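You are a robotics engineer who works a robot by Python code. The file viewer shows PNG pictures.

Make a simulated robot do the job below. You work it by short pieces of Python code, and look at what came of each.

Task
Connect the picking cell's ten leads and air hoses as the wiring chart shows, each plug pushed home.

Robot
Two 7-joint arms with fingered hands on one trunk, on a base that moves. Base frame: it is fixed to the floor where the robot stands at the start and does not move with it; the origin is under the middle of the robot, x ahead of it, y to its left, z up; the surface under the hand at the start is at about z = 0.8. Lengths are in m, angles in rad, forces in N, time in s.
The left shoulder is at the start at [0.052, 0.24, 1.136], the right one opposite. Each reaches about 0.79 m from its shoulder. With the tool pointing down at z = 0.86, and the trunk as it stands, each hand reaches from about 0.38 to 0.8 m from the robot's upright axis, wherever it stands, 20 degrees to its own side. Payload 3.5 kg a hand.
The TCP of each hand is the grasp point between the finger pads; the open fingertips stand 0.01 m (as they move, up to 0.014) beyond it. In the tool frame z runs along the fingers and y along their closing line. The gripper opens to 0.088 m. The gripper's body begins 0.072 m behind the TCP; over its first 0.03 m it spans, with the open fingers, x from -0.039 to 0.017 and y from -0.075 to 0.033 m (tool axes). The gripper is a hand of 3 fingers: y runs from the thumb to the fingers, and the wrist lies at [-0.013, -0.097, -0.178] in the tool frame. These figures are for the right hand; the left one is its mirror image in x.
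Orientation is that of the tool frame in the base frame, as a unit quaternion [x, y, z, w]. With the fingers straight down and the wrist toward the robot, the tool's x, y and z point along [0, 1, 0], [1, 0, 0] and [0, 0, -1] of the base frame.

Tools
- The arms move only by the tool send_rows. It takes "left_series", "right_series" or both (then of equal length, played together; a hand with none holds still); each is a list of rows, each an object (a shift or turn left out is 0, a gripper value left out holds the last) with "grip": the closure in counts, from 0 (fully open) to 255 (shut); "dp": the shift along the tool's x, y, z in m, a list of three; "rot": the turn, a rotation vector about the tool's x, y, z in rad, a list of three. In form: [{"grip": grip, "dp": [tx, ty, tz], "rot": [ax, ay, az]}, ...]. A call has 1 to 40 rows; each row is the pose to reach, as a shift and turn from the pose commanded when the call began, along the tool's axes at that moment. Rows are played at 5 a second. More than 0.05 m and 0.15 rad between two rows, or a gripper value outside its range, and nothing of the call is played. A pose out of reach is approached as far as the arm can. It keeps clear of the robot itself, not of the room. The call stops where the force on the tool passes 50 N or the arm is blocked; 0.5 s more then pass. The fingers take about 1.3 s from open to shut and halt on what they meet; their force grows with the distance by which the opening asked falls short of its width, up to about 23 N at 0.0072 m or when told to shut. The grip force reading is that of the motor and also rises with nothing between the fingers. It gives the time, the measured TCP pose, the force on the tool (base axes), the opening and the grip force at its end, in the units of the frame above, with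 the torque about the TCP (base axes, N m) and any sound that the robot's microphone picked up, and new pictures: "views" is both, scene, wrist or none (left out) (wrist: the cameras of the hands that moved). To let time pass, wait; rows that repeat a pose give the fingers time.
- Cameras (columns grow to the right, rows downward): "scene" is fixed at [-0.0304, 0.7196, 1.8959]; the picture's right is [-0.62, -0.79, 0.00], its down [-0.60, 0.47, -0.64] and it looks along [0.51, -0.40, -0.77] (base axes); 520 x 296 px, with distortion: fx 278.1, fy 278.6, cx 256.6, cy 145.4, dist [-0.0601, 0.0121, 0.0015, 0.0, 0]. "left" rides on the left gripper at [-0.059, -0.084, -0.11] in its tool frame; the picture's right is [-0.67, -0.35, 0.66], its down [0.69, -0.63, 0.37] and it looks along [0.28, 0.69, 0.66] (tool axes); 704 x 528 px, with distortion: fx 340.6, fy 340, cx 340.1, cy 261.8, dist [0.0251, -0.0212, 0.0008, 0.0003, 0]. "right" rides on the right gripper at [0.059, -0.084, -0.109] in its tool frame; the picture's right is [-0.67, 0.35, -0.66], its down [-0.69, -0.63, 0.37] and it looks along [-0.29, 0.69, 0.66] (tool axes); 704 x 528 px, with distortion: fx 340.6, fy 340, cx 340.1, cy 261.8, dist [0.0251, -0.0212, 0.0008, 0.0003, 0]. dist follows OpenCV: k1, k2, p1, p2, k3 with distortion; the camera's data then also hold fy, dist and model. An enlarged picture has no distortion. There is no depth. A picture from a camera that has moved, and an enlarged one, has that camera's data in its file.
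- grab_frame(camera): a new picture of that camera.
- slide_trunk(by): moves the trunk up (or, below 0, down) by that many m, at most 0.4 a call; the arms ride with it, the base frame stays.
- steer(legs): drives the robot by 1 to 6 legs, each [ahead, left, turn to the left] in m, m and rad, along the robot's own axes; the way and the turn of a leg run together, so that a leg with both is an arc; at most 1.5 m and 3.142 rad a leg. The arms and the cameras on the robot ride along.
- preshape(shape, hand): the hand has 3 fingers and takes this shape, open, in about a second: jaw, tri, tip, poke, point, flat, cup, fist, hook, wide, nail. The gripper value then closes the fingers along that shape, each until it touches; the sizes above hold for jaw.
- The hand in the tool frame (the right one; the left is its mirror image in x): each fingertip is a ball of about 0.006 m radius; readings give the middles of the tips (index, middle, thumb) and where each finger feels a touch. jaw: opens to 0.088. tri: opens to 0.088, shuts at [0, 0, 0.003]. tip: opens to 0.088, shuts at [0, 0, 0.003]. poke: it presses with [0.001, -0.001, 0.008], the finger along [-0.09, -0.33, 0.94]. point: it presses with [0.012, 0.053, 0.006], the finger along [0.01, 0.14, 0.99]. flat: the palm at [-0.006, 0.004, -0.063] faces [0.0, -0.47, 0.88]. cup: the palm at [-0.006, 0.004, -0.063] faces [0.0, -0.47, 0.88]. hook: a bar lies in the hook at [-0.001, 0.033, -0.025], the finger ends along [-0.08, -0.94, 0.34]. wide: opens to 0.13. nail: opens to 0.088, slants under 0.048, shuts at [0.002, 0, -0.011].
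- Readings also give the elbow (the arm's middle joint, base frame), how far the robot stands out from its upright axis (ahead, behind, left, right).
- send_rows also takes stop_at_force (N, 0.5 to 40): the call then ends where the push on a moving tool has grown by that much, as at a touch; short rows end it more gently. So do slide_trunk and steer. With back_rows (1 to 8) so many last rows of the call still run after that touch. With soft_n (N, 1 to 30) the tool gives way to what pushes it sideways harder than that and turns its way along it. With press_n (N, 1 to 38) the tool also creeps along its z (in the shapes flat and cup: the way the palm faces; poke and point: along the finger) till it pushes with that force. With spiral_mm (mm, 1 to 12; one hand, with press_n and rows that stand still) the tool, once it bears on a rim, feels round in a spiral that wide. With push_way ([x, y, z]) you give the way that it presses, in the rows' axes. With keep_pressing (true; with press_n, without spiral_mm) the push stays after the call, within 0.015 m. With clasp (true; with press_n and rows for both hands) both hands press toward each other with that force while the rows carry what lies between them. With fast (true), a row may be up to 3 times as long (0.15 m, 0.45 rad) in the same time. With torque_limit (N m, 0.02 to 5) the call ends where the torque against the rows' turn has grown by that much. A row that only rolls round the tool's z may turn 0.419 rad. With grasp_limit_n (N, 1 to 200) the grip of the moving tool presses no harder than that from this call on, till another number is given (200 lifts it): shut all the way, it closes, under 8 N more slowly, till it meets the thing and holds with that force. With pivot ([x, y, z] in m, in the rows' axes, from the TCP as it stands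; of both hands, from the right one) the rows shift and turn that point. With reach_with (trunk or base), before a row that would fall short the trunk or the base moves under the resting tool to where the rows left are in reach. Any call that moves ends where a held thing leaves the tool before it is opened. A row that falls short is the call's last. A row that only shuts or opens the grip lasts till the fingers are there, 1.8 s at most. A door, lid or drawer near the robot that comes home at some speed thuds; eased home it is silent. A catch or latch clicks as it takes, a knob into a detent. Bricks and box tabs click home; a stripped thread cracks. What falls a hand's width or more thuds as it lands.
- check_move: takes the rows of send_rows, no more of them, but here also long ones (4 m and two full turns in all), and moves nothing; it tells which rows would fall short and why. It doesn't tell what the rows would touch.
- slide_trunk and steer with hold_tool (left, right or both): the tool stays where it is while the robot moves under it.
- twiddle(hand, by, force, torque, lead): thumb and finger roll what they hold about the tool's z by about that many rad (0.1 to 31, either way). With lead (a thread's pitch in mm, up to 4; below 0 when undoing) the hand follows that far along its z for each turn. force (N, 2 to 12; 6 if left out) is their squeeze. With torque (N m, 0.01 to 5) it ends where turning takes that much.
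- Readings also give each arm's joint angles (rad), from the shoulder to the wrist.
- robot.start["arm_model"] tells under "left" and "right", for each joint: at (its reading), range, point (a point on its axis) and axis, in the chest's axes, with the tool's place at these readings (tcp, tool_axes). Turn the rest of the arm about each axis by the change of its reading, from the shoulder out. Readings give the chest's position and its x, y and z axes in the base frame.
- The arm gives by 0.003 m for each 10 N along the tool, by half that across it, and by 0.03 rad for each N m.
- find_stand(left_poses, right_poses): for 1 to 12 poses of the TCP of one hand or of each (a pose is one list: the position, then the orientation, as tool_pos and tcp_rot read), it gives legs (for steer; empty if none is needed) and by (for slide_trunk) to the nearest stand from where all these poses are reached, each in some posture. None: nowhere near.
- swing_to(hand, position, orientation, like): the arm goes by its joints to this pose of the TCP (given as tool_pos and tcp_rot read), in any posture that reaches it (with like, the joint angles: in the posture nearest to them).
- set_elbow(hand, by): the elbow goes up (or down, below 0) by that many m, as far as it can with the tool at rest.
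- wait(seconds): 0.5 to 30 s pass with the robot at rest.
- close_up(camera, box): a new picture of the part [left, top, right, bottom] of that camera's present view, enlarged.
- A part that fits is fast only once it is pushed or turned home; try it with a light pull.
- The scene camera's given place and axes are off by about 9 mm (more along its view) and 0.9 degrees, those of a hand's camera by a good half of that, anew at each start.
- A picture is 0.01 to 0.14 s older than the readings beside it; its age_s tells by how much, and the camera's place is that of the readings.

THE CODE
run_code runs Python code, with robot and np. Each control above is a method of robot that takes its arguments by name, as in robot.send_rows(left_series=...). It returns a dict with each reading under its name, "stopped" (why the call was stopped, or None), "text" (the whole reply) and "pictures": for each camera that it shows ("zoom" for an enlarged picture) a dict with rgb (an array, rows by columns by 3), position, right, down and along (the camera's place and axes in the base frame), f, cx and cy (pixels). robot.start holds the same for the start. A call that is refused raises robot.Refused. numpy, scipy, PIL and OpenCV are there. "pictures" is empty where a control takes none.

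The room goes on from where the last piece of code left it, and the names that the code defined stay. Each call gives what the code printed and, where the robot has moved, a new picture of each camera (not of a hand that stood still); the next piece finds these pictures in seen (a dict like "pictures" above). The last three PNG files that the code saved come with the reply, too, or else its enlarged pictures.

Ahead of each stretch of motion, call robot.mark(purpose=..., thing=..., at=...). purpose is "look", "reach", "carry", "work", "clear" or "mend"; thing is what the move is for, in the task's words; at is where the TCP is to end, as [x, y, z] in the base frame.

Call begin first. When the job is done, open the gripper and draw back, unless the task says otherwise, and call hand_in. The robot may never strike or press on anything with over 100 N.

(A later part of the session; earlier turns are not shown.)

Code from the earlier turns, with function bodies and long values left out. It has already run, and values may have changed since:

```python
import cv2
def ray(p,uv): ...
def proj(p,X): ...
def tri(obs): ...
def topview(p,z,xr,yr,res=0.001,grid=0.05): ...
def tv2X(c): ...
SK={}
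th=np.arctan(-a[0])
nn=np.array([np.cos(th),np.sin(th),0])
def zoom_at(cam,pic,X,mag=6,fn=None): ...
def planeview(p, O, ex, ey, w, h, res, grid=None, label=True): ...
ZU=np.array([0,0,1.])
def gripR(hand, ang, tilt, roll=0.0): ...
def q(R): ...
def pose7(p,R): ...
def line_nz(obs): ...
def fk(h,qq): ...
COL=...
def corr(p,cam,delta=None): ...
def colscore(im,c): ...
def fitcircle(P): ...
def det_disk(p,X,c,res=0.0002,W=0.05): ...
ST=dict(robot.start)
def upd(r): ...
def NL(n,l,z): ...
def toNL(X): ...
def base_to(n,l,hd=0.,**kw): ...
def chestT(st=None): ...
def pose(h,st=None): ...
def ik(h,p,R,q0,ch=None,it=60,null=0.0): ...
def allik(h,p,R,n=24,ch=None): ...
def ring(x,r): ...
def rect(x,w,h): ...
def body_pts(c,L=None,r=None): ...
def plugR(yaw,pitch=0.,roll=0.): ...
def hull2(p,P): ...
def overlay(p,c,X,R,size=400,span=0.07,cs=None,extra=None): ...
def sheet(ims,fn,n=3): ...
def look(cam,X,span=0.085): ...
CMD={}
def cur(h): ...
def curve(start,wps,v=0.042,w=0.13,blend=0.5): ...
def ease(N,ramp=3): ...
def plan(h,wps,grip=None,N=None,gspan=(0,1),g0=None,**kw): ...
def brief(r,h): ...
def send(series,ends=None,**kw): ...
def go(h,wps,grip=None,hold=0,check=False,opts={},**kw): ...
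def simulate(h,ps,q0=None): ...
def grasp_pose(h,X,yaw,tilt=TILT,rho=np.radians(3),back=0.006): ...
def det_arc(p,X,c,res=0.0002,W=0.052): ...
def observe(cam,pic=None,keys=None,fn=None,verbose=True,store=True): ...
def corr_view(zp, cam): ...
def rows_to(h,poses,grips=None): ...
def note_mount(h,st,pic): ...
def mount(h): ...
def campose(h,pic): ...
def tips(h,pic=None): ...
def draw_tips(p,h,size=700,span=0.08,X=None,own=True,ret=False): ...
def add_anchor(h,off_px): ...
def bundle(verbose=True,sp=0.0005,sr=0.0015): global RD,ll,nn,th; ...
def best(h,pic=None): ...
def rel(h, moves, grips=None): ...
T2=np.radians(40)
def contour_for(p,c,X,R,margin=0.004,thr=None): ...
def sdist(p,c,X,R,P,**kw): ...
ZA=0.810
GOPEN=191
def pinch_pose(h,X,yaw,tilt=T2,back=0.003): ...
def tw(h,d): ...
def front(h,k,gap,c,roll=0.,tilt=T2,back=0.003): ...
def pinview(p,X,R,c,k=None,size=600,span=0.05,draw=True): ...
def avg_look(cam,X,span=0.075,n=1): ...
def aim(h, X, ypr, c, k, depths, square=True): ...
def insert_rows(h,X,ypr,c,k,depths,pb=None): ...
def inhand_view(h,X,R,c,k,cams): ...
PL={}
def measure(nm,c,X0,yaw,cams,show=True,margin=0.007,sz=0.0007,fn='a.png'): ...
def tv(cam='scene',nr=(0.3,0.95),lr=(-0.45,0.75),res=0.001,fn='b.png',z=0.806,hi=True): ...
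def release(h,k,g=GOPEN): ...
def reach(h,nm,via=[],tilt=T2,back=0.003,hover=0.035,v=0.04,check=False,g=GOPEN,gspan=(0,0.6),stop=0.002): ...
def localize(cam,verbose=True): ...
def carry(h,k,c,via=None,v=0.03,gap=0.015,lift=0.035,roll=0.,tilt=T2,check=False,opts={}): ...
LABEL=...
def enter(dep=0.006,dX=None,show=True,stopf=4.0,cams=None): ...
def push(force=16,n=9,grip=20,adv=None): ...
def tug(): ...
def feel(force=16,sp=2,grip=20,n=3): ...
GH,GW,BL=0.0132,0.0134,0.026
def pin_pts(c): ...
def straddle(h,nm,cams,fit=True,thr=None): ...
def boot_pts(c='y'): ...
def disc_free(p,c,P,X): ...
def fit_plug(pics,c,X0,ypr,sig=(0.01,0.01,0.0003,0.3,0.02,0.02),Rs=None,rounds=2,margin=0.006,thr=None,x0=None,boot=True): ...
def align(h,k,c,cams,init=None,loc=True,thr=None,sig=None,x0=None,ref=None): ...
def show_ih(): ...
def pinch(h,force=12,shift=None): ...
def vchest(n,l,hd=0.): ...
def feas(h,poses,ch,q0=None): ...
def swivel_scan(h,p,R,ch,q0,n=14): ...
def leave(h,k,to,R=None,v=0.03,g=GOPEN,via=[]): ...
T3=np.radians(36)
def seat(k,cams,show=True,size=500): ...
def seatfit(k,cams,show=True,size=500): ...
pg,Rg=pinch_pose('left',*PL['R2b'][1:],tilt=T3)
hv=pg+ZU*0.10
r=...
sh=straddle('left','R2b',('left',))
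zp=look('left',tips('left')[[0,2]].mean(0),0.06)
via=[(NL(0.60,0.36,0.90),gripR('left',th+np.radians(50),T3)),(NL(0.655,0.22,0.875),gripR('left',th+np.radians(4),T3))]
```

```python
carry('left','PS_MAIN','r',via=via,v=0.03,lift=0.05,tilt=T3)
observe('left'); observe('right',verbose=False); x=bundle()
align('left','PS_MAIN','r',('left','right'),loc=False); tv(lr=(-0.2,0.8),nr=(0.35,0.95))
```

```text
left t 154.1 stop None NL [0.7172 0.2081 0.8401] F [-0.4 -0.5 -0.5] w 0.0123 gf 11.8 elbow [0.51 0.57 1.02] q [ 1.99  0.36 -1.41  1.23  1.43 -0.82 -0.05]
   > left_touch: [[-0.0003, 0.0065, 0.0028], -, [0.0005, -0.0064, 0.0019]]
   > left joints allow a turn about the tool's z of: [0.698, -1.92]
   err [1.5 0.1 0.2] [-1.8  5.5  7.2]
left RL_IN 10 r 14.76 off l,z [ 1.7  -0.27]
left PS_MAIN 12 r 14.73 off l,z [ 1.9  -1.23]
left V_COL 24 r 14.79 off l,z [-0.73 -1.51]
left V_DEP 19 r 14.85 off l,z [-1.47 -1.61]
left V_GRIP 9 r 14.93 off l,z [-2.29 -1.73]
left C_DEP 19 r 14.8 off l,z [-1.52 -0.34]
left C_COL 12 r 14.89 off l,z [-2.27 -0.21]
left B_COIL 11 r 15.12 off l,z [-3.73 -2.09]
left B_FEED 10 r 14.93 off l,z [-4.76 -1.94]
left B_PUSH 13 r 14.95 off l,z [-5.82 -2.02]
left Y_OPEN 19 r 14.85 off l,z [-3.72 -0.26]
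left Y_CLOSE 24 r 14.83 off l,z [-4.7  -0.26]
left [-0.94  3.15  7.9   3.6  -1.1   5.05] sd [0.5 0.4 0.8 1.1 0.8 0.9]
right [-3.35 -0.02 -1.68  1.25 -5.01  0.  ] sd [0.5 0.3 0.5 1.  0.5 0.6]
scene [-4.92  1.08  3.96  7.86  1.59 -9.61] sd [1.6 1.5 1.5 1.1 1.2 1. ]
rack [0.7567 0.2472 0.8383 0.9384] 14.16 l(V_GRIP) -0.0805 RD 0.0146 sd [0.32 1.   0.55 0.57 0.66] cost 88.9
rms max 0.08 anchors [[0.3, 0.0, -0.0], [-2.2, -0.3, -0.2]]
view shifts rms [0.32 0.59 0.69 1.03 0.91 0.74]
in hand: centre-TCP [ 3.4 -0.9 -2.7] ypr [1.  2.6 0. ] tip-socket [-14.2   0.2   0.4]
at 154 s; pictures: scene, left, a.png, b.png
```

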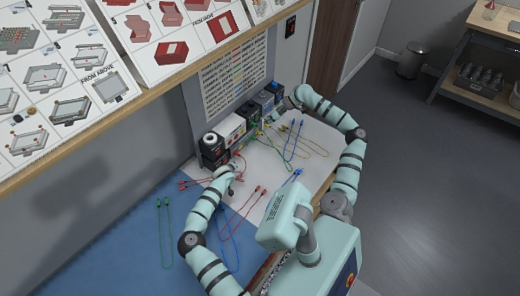

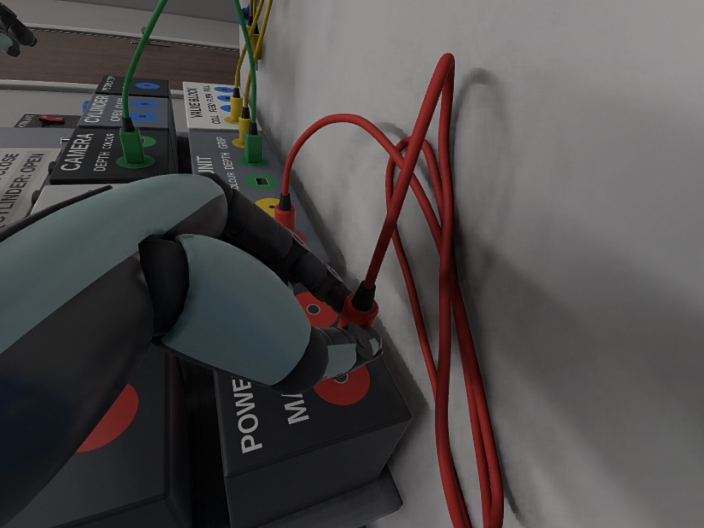

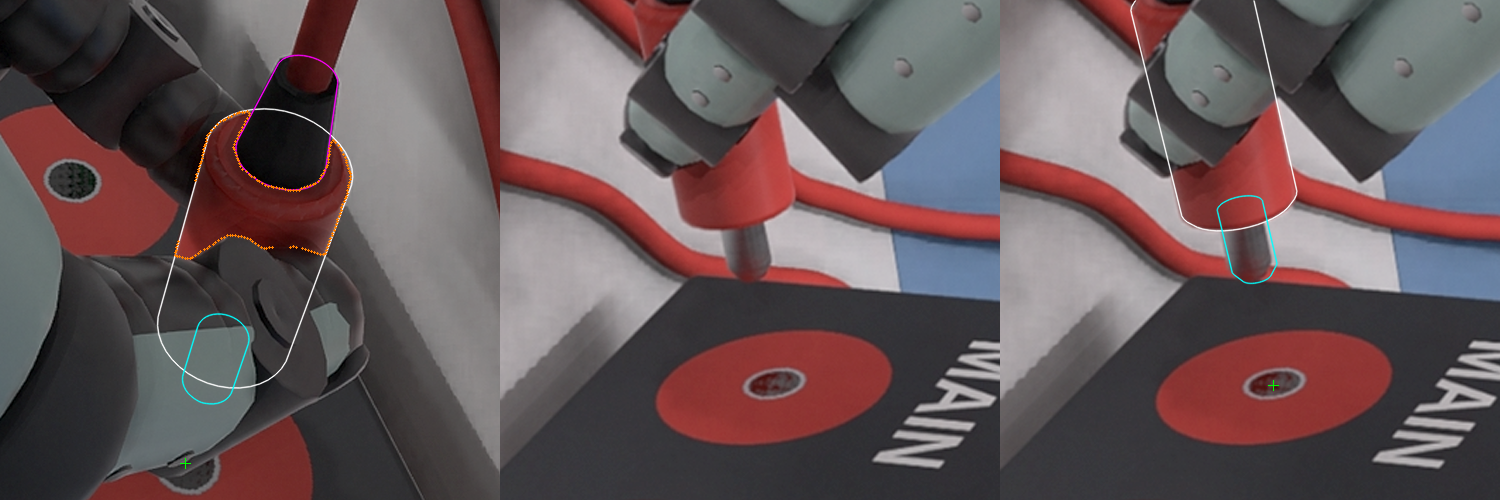

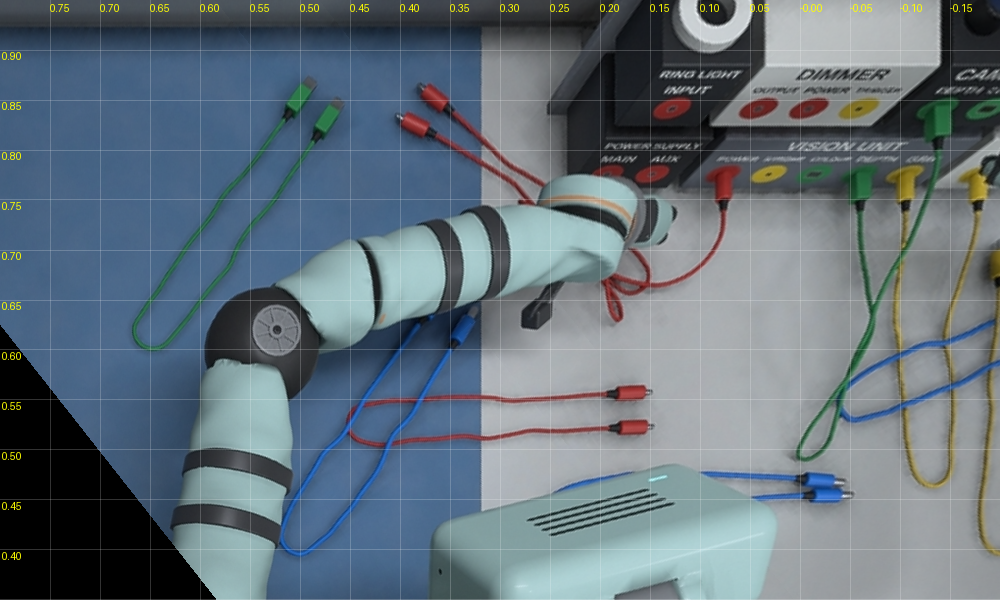

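```python
ZT=0.801; ZA=0.808
enter(dep=0.006)
```

```text
left t 157.0 stop stopped in row 9 (left hand): the force on the tool changed by as much as was asked; the commanded pose now lies on the row's line, as far along as the tool got NL [0.735  0.209  0.8405] F [-0.6 -0.6 -1. ] w 0.0123 gf 11.8 elbow [0.51 0.56 1.01] q [ 1.97  0.32 -1.36  1.09  1.59 -0.83 -0.26]
   > left_touch: [[0.0003, 0.0072, 0.0028], -, [-0.0009, -0.0056, 0.0023]]
   > left joints allow a turn about the tool's z of: [0.524, -1.92]
   > stopped in row 9 (left hand): the force on the tool changed by as much as was asked; the commanded pose now lies on the row's line, as far along as the tool got
tip now [ 3.8  0.3 -0.9] tips [0.0006, 0.01, 0.003] [-0.0006, -0.0099, 0.0016]
at 157 s; pictures: scene, left, a.png
```

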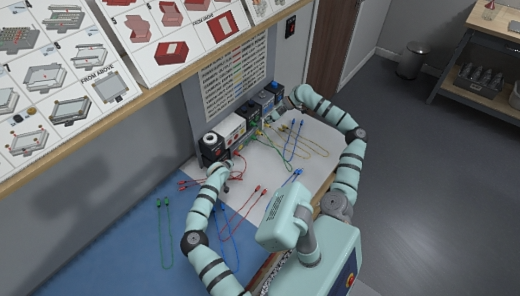

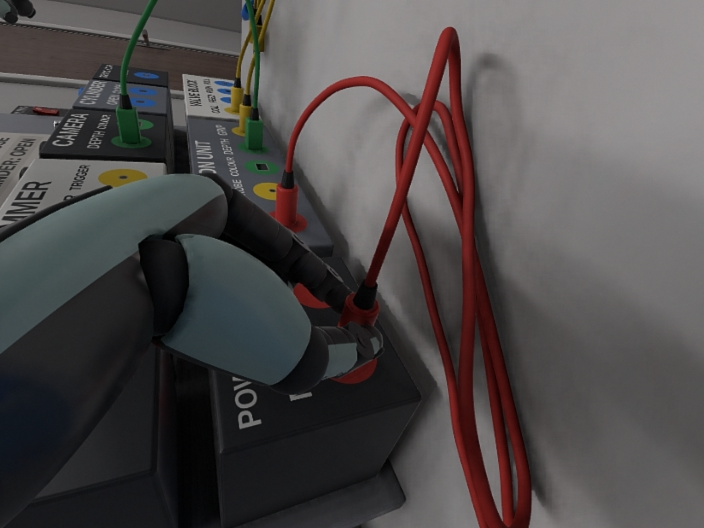

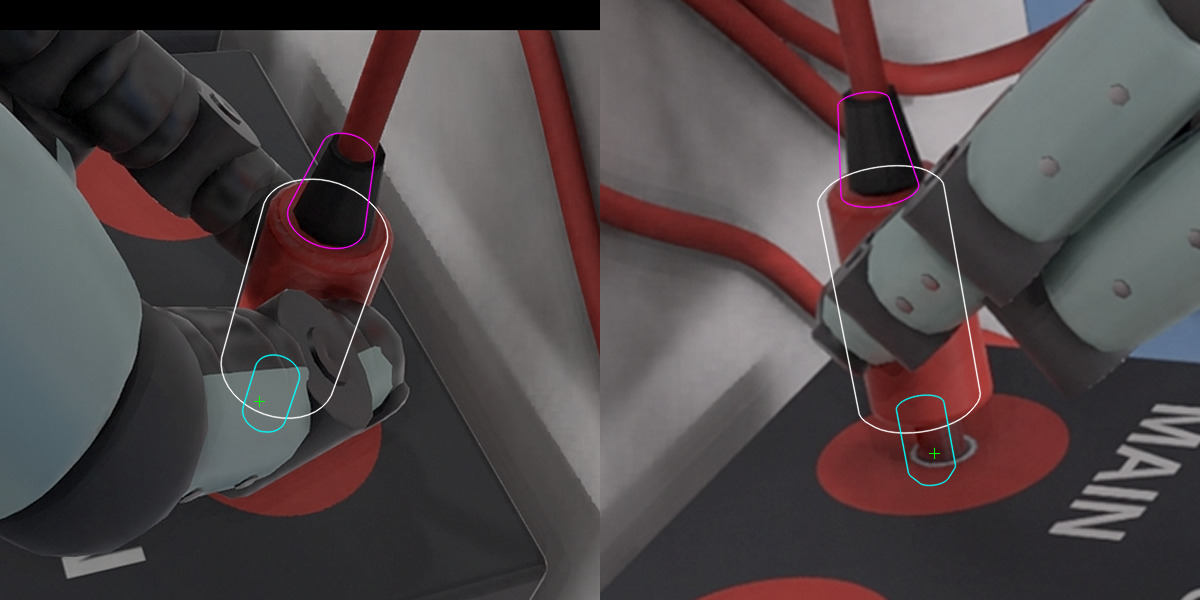

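```python
ok=push(force=16,n=8,grip=18); print(ok)
seat('PS_MAIN',('left','right'))
```

```text
left t 158.9 stop None NL [0.7436 0.2084 0.8427] F [-11.3   0.7   0.6] w 0.0107 gf 18.1 elbow [0.51 0.55 1.01] q [ 1.96  0.3  -1.33  1.01  1.63 -0.83 -0.34]
   > left_mean force: [-10.61, -2.57, 0.54]
   > left_touch: [[-0.0025, 0.0069, 0.0034], -, [-0.0016, -0.0062, 0.0029]]
   > right_mean force: [-0.12, 0.07, 0.2]
   > left joints allow a turn about the tool's z of: [0.524, -0.175]
   > heard: snap
TCP to face 13.6 tips [-0.0009, 0.0106, 0.0031] [-0.0024, -0.0095, 0.0014]
True
at 159 s; pictures: scene, left, a.png
```

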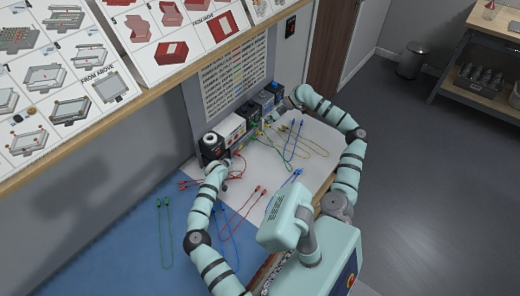

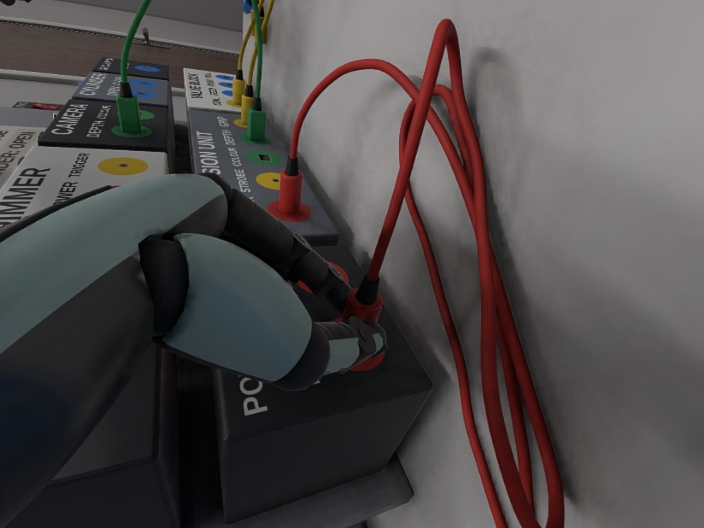

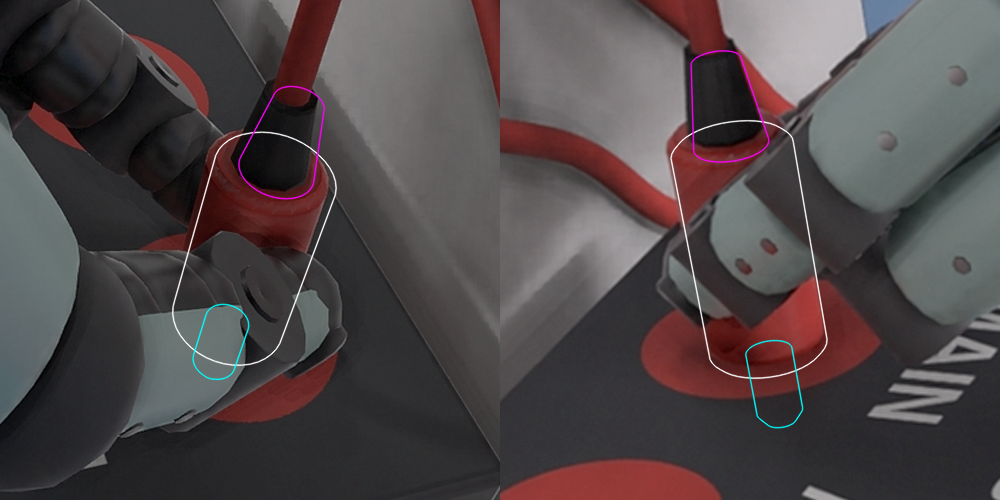

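```python
def crop(cam,k,span=0.045,size=500,draw=True):
    X=SK[k]-nn*0.008; p=look(cam,X,span)
    if p is None: return np.zeros((size,size,3),np.uint8)
    p=corr_view(p,cam); uv=proj(p,X)[0]; ppm=p['f']/((X-p['position'])@p['along']); kk=size/(span*ppm)
    M=np.array([[kk,0,size/2-kk*uv[0]],[0,kk,size/2-kk*uv[1]]]); im=cv2.warpAffine(p['rgb'],M,(size,size),flags=cv2.INTER_CUBIC); im=(255*(im/255.)**0.65).astype(np.uint8)
    if draw:
        V,_=hull2(p,SK[k]-nn*BL/2+body_pts(COL[k])@plugR(th).T)
        for v in (V*kk+M[:,2]): cv2.circle(im,(int(round(v[0])),int(round(v[1]))),1,(255,255,255),-1)
    cv2.putText(im,k+' '+cam,(4,20),0,0.6,(255,255,255),1); return im
localize('right'); localize('left')
sheet([crop('right',k) for k in ('PS_MAIN','V_POW','V_DEP','C_DEP','V_GRIP')]+[crop('left','V_POW')],'a.png')
```

```text
localize right ['RL_IN', 'PS_MAIN', 'PS_AUX', 'D_OUT', 'D_POW', 'D_TRIG', 'V_POW', 'V_STR', 'V_COL', 'V_DEP', 'V_GRIP', 'C_DEP', 'C_COL', 'B_COIL'] [ 0.7  0.8  1.4 -1.5 -0.7  0.6] cost 7.7
localize left ['PS_AUX', 'D_TRIG', 'V_POW', 'V_STR', 'V_COL', 'V_DEP', 'V_GRIP', 'C_DEP', 'C_COL', 'Y_OPEN'] [ 0.2  0.5  0.8  0.5  1.4 -2.8] cost 5.7
at 159 s; pictures: a.png
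```

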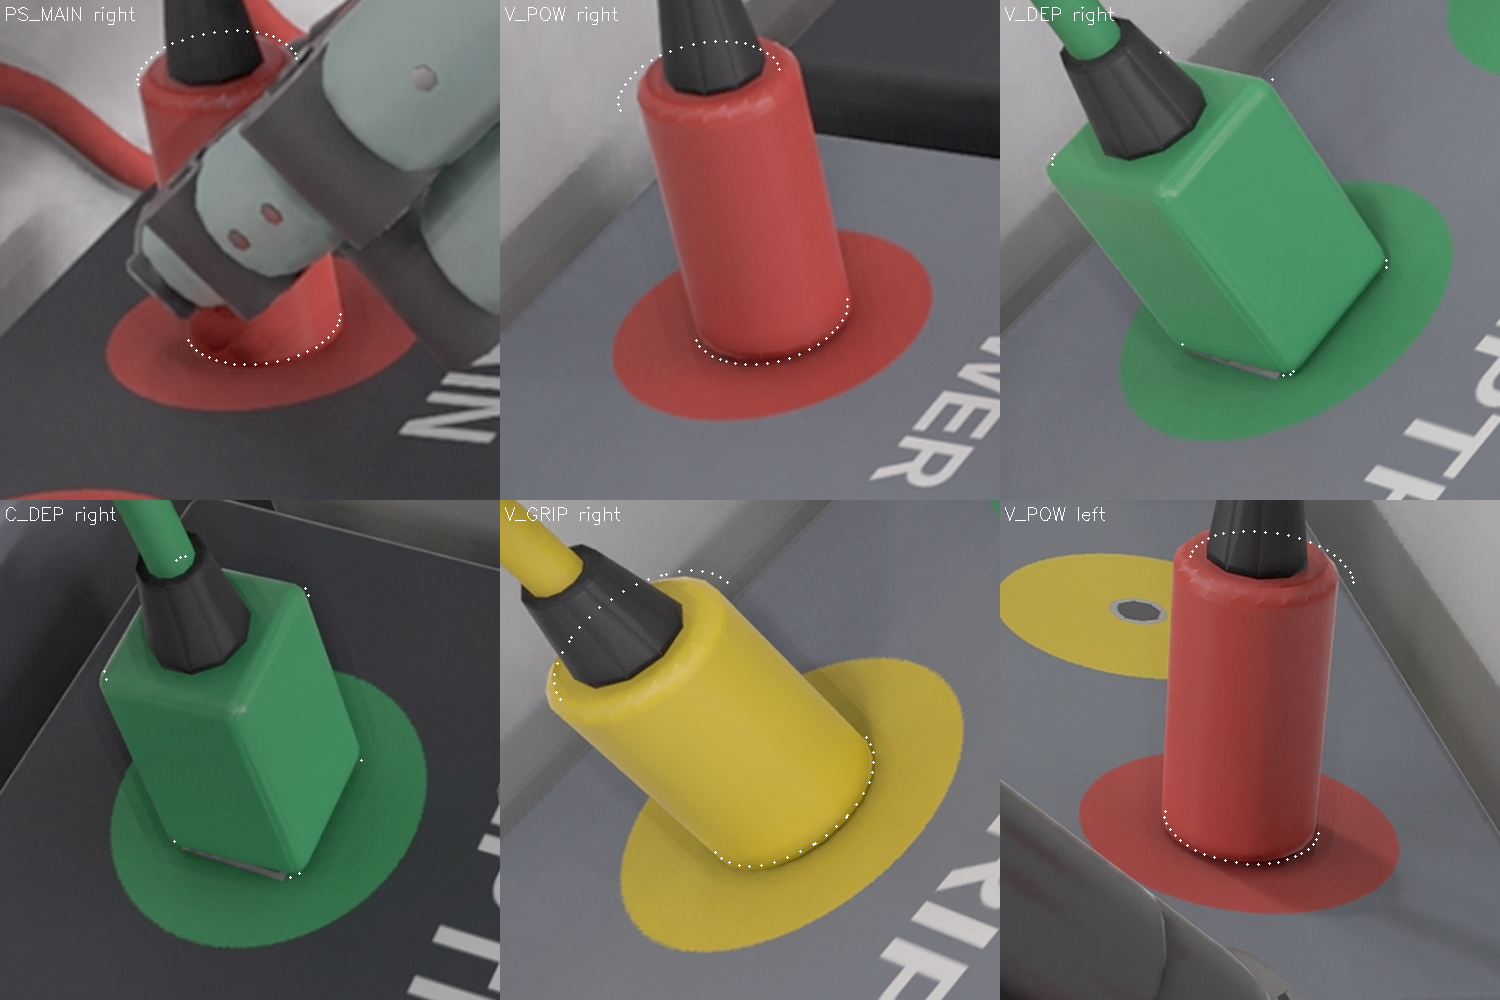

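```python
def let_go(h,k,g=GOPEN,back=0.002):
    robot.mark(purpose='clear',thing='plug in '+LABEL[k],at=[float(v) for v in pose(h)[0]+ZU*0.02-nn*0.019])
    p,R=best(h); d=-R[:,2]; b=-nn*back
    return send({h:rel(h,[b*0.7,b,b+d*0.004,b+d*0.013,b+d*0.026],[225,g,g,g,g])})
let_go('left','PS_MAIN')
localize('right'); sheet([crop('right',k) for k in ('PS_MAIN','V_POW')],'a.png')
ims=measure('G1b','g',PL['G1b'][1],PL['G1b'][2],('scene','right'),fn='b.png')
def plan2(wl,wr,gl=None,gr=None,**kw):
    nl=len(plan('left',wl,**kw)[0]); nr=len(plan('right',wr,**kw)[0]); N=max(nl,nr)
    a=plan('left',wl,gl,N=N,**kw); b=plan('right',wr,gr,N=N,**kw); return {'left':a[0],'right':b[0]},{'left':a[1][-1],'right':b[1][-1]},a[1],b[1]
CMD['left']=pl,Rl=best('left'); CMD['right']=best('right')
pg,Rg=pinch_pose('right',*PL['G1b'][1:])
wl=[(NL(0.66,0.27,0.95),Rl),(NL(0.58,0.72,0.99),gripR('left',th+np.radians(35),T2))]
wr=[(NL(0.68,0.30,0.98),gripR('right',th-np.radians(20),T2)),(pg+ZU*0.05,Rg),(pg+ZU*0.005,Rg)]
ser,ends,psl,psr=plan2(wl,wr); print(len(psl),robot.check_move(left_series=ser['left'],right_series=ser['right'])['text']); print(simulate('left',psl),simulate('right',psr))
print(min(np.linalg.norm(a[0]-b[0]) for a,b in zip(psl,psr)))
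```

```text
left t 160.9 stop None NL [0.73   0.208  0.8609] F [ 0.3 -1.2  0.6] w 0.0236 gf 0.0 elbow [0.51 0.57 1.02] q [ 2.    0.34 -1.34  1.11  1.61 -0.87 -0.24]
   > left joints allow a turn about the tool's z of: [0.524, -1.92]
localize right ['RL_IN', 'PS_MAIN', 'PS_AUX', 'D_OUT', 'D_POW', 'D_TRIG', 'V_POW', 'V_STR', 'V_COL', 'V_DEP', 'V_GRIP', 'C_DEP', 'C_COL', 'B_COIL'] [ 0.3  0.3 -0.1 -1.2  1.   0.8] cost 5.0
G1b NL [0.8263 0.4747 0.8079] yaw rel -32.6
17 every row is in reach
left fingertips at the last pose, as now bent (base frame): [[0.401, 0.831, 0.99], [0.371, 0.828, 1.027], [0.375, 0.853, 0.99]]
right fingertips at the last pose, as now bent (base frame): [[0.69, 0.679, 0.813], [0.662, 0.668, 0.85], [0.678, 0.646, 0.813]]
(array([ 2.0596,  2.086 , -1.3347,  2.3168,  1.8446, -1.0342, -0.0662]), np.float64(0.00010441253293183866), array([0.2081, 0.9046, 1.0884])) (array([ 1.9052,  0.2433, -1.3527,  0.8585,  1.1006, -1.022 ,  0.3465]), np.float64(0.00011817102796348949), array([0.5079, 0.2246, 0.9805]))
0.17044954905922022
at 161 s; pictures: scene, left, a.png, b.png
```

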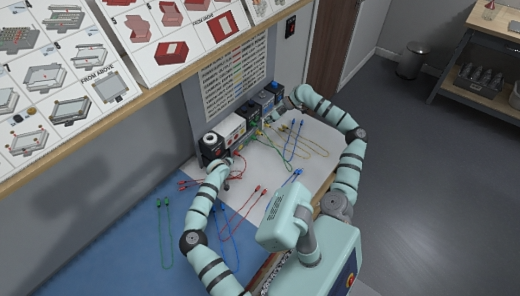

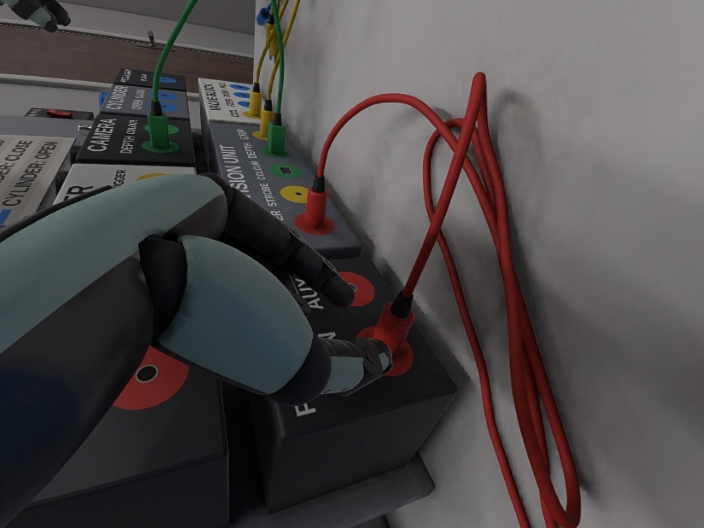

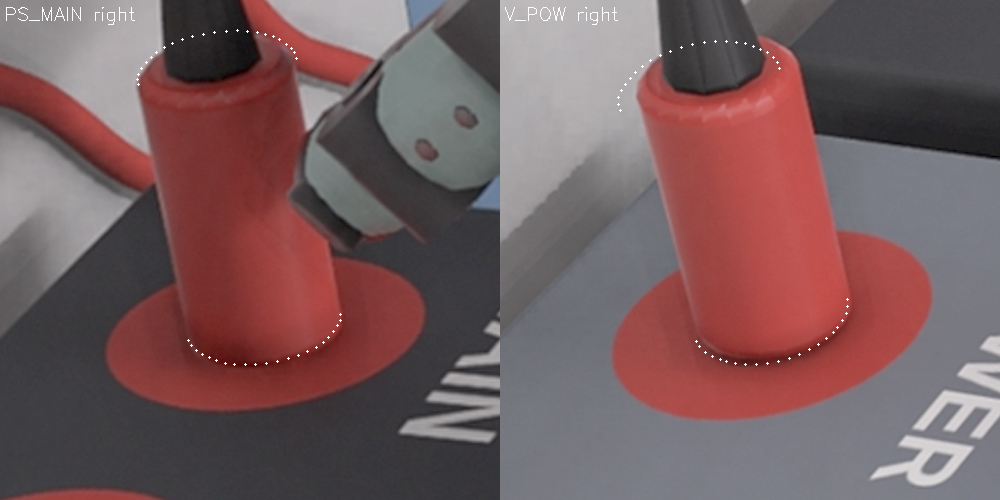

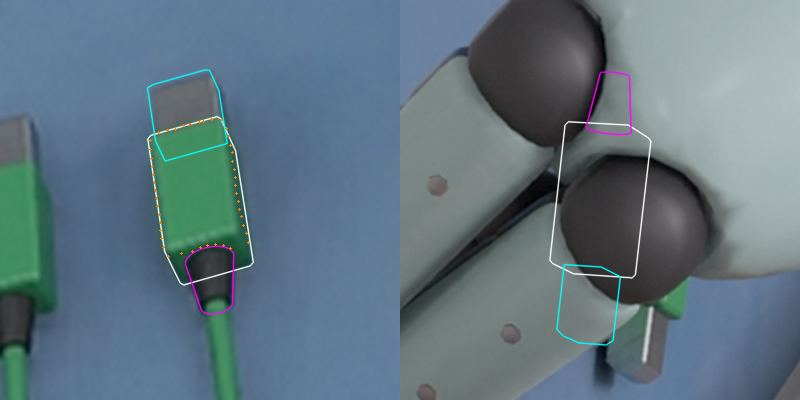

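```python
PL['G1b']=('g',NL(0.8265,0.4745,ZA),th+np.radians(-34))
CMD['left']=pl,Rl=best('left'); CMD['right']=best('right')
pg,Rg=pinch_pose('right',*PL['G1b'][1:])
wl=[(NL(0.68,0.27,0.92),Rl),(NL(0.60,0.72,0.99),gripR('left',th+np.radians(35),T2))]
wr=[(NL(0.68,0.30,0.98),gripR('right',th-np.radians(20),T2)),(pg+ZU*0.05,Rg),(pg+ZU*0.005,Rg)]
ser,ends,psl,psr=plan2(wl,wr,v=0.036); print(len(psl),min(np.linalg.norm(a[0]-b[0]) for a,b in zip(psl,psr)))
robot.mark(purpose='reach',thing='green lead plug',at=[float(a) for a in pg])
send(ser,ends); sh=straddle('right','G1b',('right',)); print(sh); tv(lr=(-0.2,0.8),nr=(0.35,0.95))
```

```text
19 0.18457605342459324
left t 165.7 stop None NL [0.6022 0.7199 0.9921] F [ 0.6 -0.8  0.1] w 0.0237 gf 0.1 elbow [0.23 0.91 1.09] q [ 1.98  2.   -1.25  2.25  1.84 -1.05 -0.06]
   > left joints allow a turn about the tool's z of: [4.363, -0.873]
   > right joints allow a turn about the tool's z of: [1.047, -0.349]
   err [ 2.2 -0.1  2.1] [ 0.2  3.  -4.2]
right t 165.7 stop None NL [0.8248 0.4783 0.8158] F [0.1 0.2 0.5] w 0.0244 gf 0.1 elbow [0.5  0.23 0.98] q [ 1.91  0.24 -1.35  0.86  1.09 -1.04  0.38]
   > left joints allow a turn about the tool's z of: [4.363, -0.873]
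   > right joints allow a turn about the tool's z of: [1.047, -0.349]
   err [0.8 2.1 1.3] [ 0.9 -1.1 -4.2]
refit [0.8245 0.4746 0.8087] -33.6
tips vs plug [[0.0, 19.9, 5.4], [-1.1, -14.8, 5.9]] hand yaw -34.0
[-0.0013 -0.0022  0.    ]
at 166 s; pictures: scene, right, left, a.png, b.png
```

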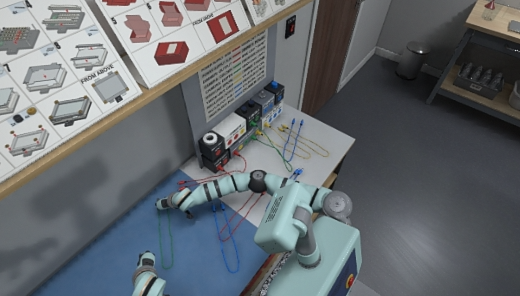

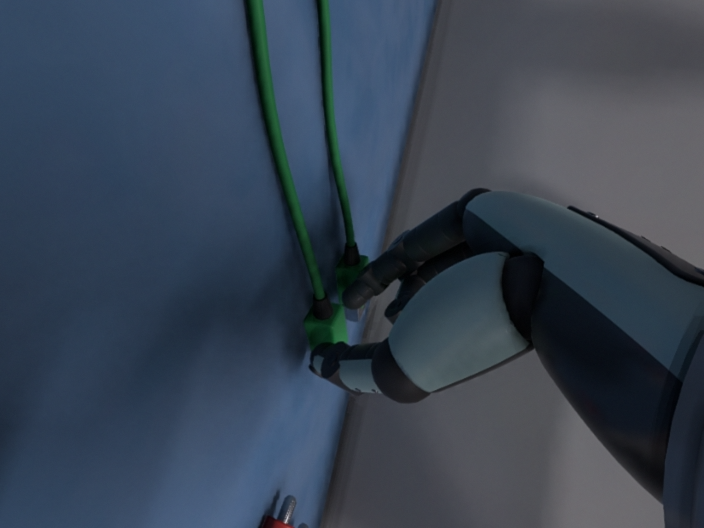

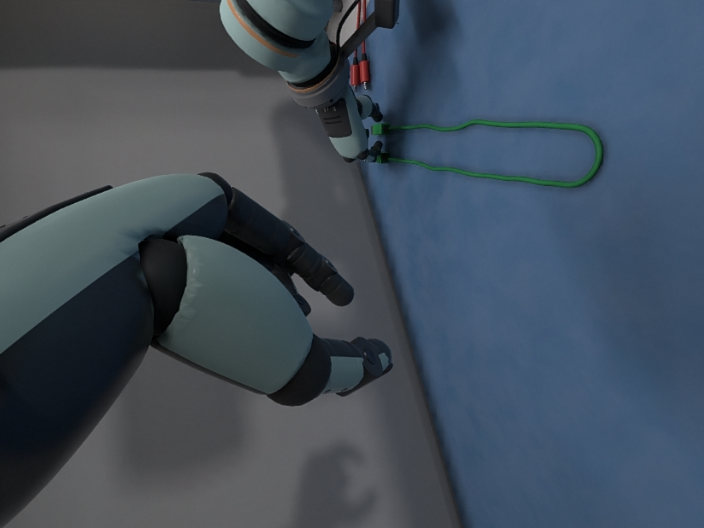

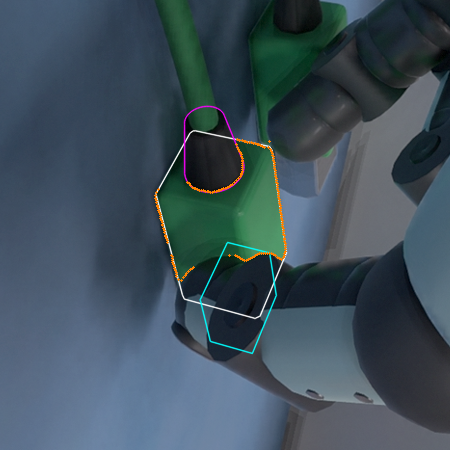

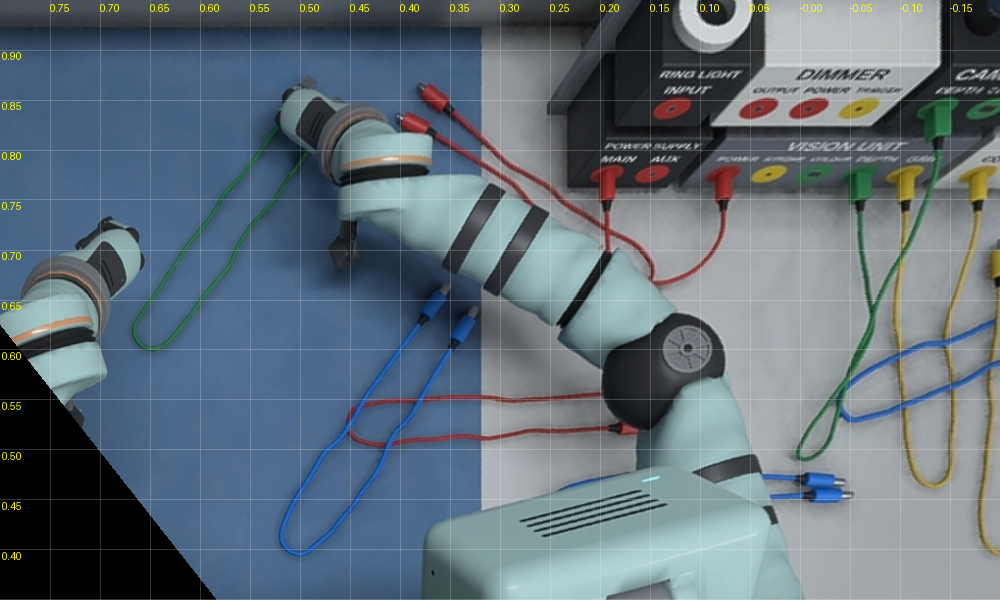

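```python
def pinch(h,force=12,shift=None):
    d=np.zeros(3) if shift is None else np.array(shift); d=d+ZU*min(0,0.812-best(h)[0][2])
    r=send({h:rel(h,[d*0.7]+[d]*6,[None,None,None,205,225,255,255])},press_n=2.5,push_way=tw(h,-ZU),grasp_limit_n=force)
    print('tips',ST[h+'_fingertips']); return r
pinch('right',shift=sh*1.1+(-0.0008)*plugR(PL['G1b'][2])[:,0])
robot.mark(purpose='carry',thing='green lead plug to CAMERA: COLOUR',at=[float(a) for a in front('right','C_COL',0.015,'g')[0]])
CMD['right']=p0,R0_=best('right')
go('right',[(p0+ZU*0.05-nn*0.01,R0_),(NL(0.71,0.36,0.93),gripR('right',th-np.radians(28),T2)),(NL(0.68,0.19,0.985),gripR('right',th-np.radians(12),T2))],v=0.03)
tv(lr=(-0.2,0.8),nr=(0.35,0.95))
```

```text
right t 168.1 stop None NL [0.8221 0.4769 0.8098] F [1.1 1.2 3.6] w 0.0174 gf 12.0 elbow [0.5  0.22 0.98] q [ 1.89  0.25 -1.35  0.89  1.07 -1.05  0.4 ]
   > left_mean force: [-0.04, 0.05, 0.21]
   > right_mean force: [0.02, 0.3, 1.8]
   > right_touch: [[0.0017, 0.0089, 0.0038], -, [-0.0005, -0.0061, 0.0006]]
   > right joints allow a turn about the tool's z of: [1.047, -0.524]
tips [[0.0008, 0.0105, 0.0022], [-0.007, -0.002, -0.0493], [0.0, -0.0099, 0.0007]]
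right t 171.7 stop None NL [0.6808 0.1881 0.9854] F [-1.   1.  -0.4] w 0.0114 gf 5.6 elbow [ 0.37 -0.09  1.07] q [ 1.78  1.51 -1.01  1.98  1.87 -1.04 -0.3 ]
   > right_touch: [[0.0019, 0.0068, 0.0032], -, [-0.0002, -0.0068, 0.0032]]
   > right joints allow a turn about the tool's z of: [1.92, -4.014]
   err [ 0.8 -1.9  0.4] [-2.2 -1.9  2.1]
at 172 s; pictures: scene, right, b.png
```

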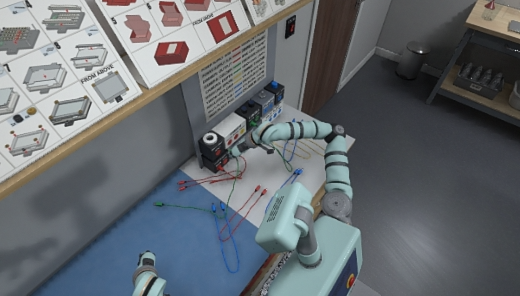

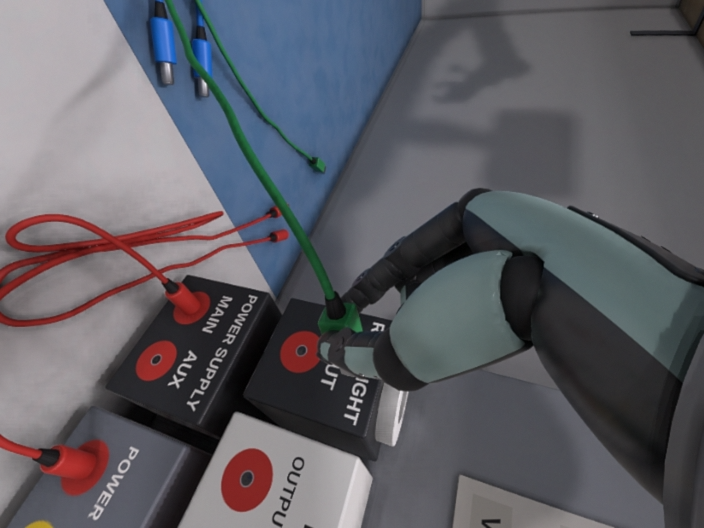

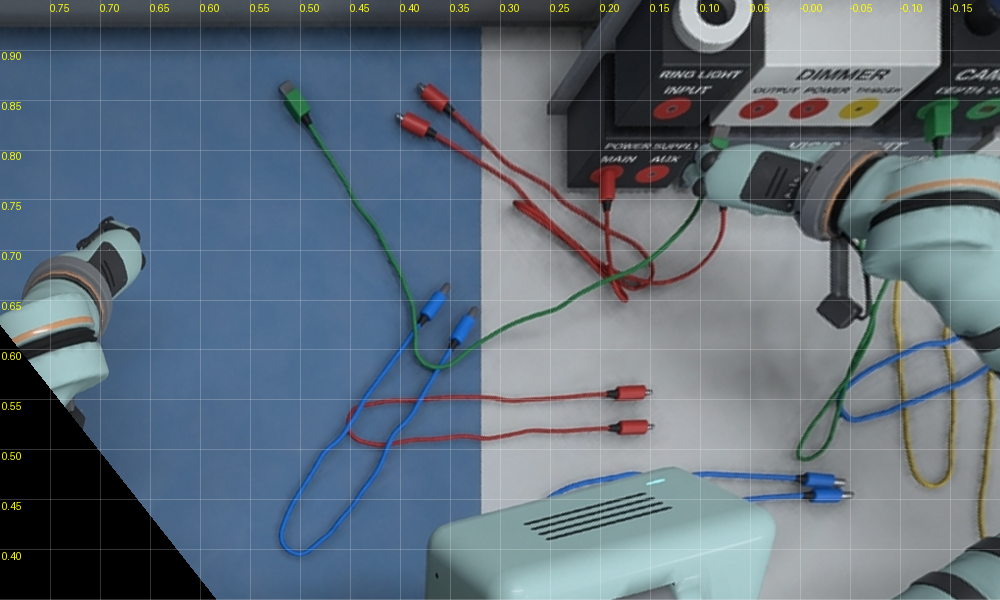

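```python
measure('G1a','g',NL(0.847,0.505,ZA),th+np.radians(32),('scene','left'),margin=0.01)
reach('left','G1a',stop=0.005,hover=0.05,check=True)
```

```text
G1a NL [0.8446 0.5028 0.8046] yaw rel 33.1
12 every row is in reach
left fingertips at the last pose, as now bent (base frame): [[0.708, 0.683, 0.815], [0.679, 0.68, 0.851], [0.682, 0.705, 0.815]]
(array([ 1.7788,  0.8322, -1.4013,  1.3204,  1.138 , -0.854 ,  0.2214]), np.float64(0.00011181894499472033), array([0.4967, 0.7228, 0.999 ]))
at 172 s; pictures: scene, a.png
```

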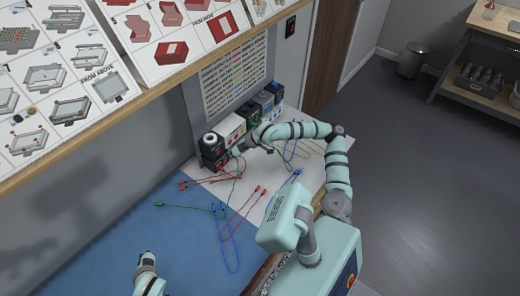

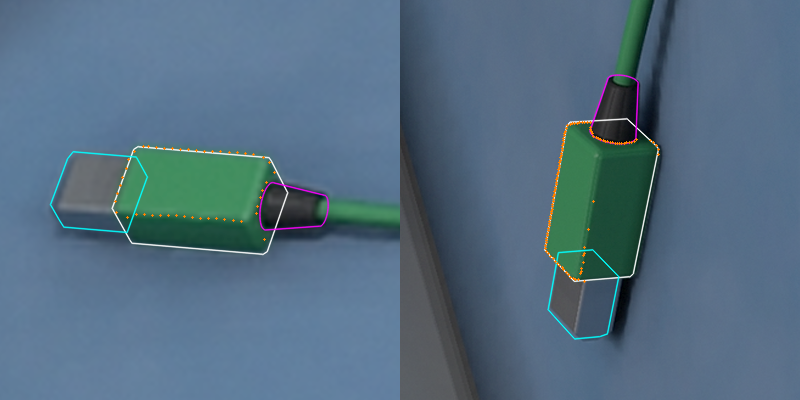

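```python
measure('G1a','g',NL(0.844,0.503,ZA),th+np.radians(33),('scene',),margin=0.005,show=False)
c,X,yaw=PL['G1a']; PL['G1a']=(c,X,th+np.radians(33))
reach('left','G1a',stop=0.005,hover=0.05); sh=straddle('left','G1a',('left',)); print(sh)
```

```text
G1a NL [0.8424 0.5033 0.808 ] yaw rel 33.3
left t 175.2 stop None NL [0.84   0.5004 0.8169] F [-0.4  1.  -0.2] w 0.0237 gf 0.1 elbow [0.5  0.73 1.01] q [ 1.83  0.86 -1.45  1.36  1.15 -0.85  0.26]
   > right_touch: [[0.0008, 0.0067, 0.0037], -, [0.0, -0.0072, 0.002]]
   > left joints allow a turn about the tool's z of: [1.047, -2.269]
   err [ 0.2 -1.2  2.4] [ 0.5 -1.1  0.3]
refit [0.8414 0.5035 0.8073] 33.3
tips vs plug [[-0.1, -17.4, 7.6], [-1.1, 16.0, 7.2]] hand yaw 33.1
[-0.0008  0.0002  0.    ]
at 175 s; pictures: scene, left, a.png
```

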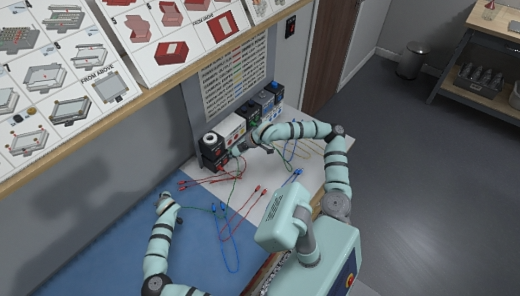

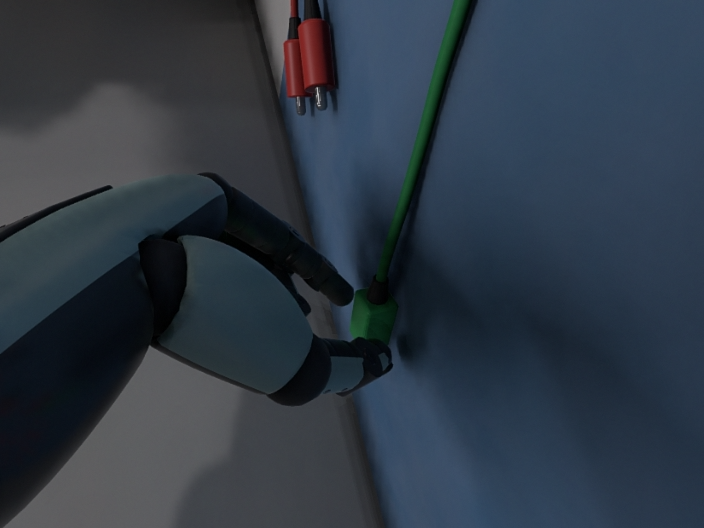

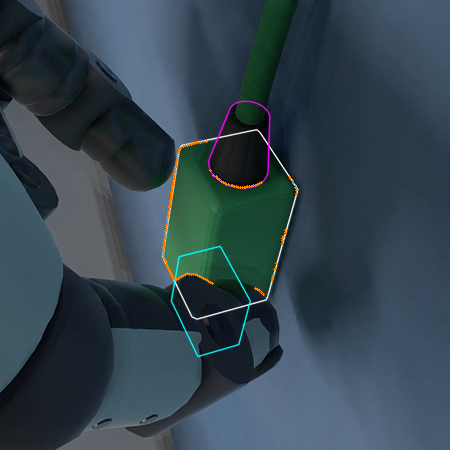

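```python
pinch('left',shift=sh*1.1+(-0.001)*plugR(PL['G1a'][2])[:,0])
robot.mark(purpose='carry',thing='green lead to CAMERA: COLOUR and VISION UNIT: COLOUR',at=[float(a) for a in front('left','V_COL',0.015,'g')[0]])
CMD['left']=p0,R0_=best('left')
go('left',[(p0+ZU*0.05-nn*0.01,R0_),(NL(0.68,0.54,1.03),gripR('left',th+np.radians(15),T2))],v=0.035)
r=base_to(0.072,0.13); brief(r,'right'); brief(r,'left'); print(toNL([*ST['robot x, y, heading'][:2],0]),ST['robot x, y, heading'][2]-th,toNL(chestT()[0]))
tv(lr=(-0.45,0.6),nr=(0.35,0.95))
```

```text
left t 177.7 stop None NL [0.8377 0.5007 0.8094] F [-1.   0.1  3.3] w 0.0143 gf 11.8 elbow [0.5  0.73 1.  ] q [ 1.81  0.86 -1.45  1.36  1.12 -0.84  0.28]
   > left_mean force: [0.02, -0.27, 1.67]
   > left_touch: [[-0.0006, 0.0088, 0.0019], -, [-0.0006, -0.0062, 0.0021]]
   > right_mean force: [-0.13, 0.06, -0.2]
   > right_touch: [[0.0014, 0.0077, 0.0036], -, [-0.0003, -0.007, 0.0017]]
   > left joints allow a turn about the tool's z of: [1.047, -2.269]
tips [[-0.0003, 0.0123, 0.0031], [0.0066, -0.0024, -0.0493], [0.0005, -0.0096, 0.0017]]
left t 180.1 stop None NL [0.6799 0.5403 1.0309] F [ 0.2  0.  -0.2] w 0.0142 gf 12.7 elbow [0.39 0.84 1.11] q [ 2.12  1.41 -1.26  1.94  1.85 -1.1  -0.07]
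   > left_touch: [[-0.0005, 0.0077, 0.003], -, [-0.0003, -0.0072, 0.0017]]
   > right_touch: [[0.0006, 0.0067, 0.0033], -, [-0.0003, -0.0063, 0.0021]]
   > left joints allow a turn about the tool's z of: [4.189, -1.92]
   err [-0.1  0.3  0.9] [ 3.1 -2.8  8.7]
right t 182.6 stop None NL [ 0.6834 -0.0705  0.9847] F [0.3 0.3 1. ] w 0.0105 gf 5.5 elbow [ 0.37 -0.35  1.07] q [ 1.77  1.51 -1.01  1.98  1.86 -1.04 -0.3 ]
   > left_touch: [[0.0007, 0.0085, 0.002], -, [0.0, -0.005, 0.0017]]
   > right_touch: [[0.0013, 0.0078, 0.0036], -, [0.0004, -0.0071, 0.0035]]
left t 182.6 stop None NL [0.6829 0.2832 1.029 ] F [-0.6  0.1  0.7] w 0.0142 gf 12.1 elbow [0.39 0.58 1.11] q [ 2.11  1.41 -1.26  1.94  1.86 -1.1  -0.09]
   > left_touch: [[0.0007, 0.0085, 0.002], -, [0.0, -0.005, 0.0017]]
   > right_touch: [[0.0013, 0.0078, 0.0036], -, [0.0004, -0.0071, 0.0035]]
[0.0785 0.1267 0.    ] 0.002840410363860596 [0.1536 0.1287 0.9977]
at 183 s; pictures: scene, right, left, b.png
```

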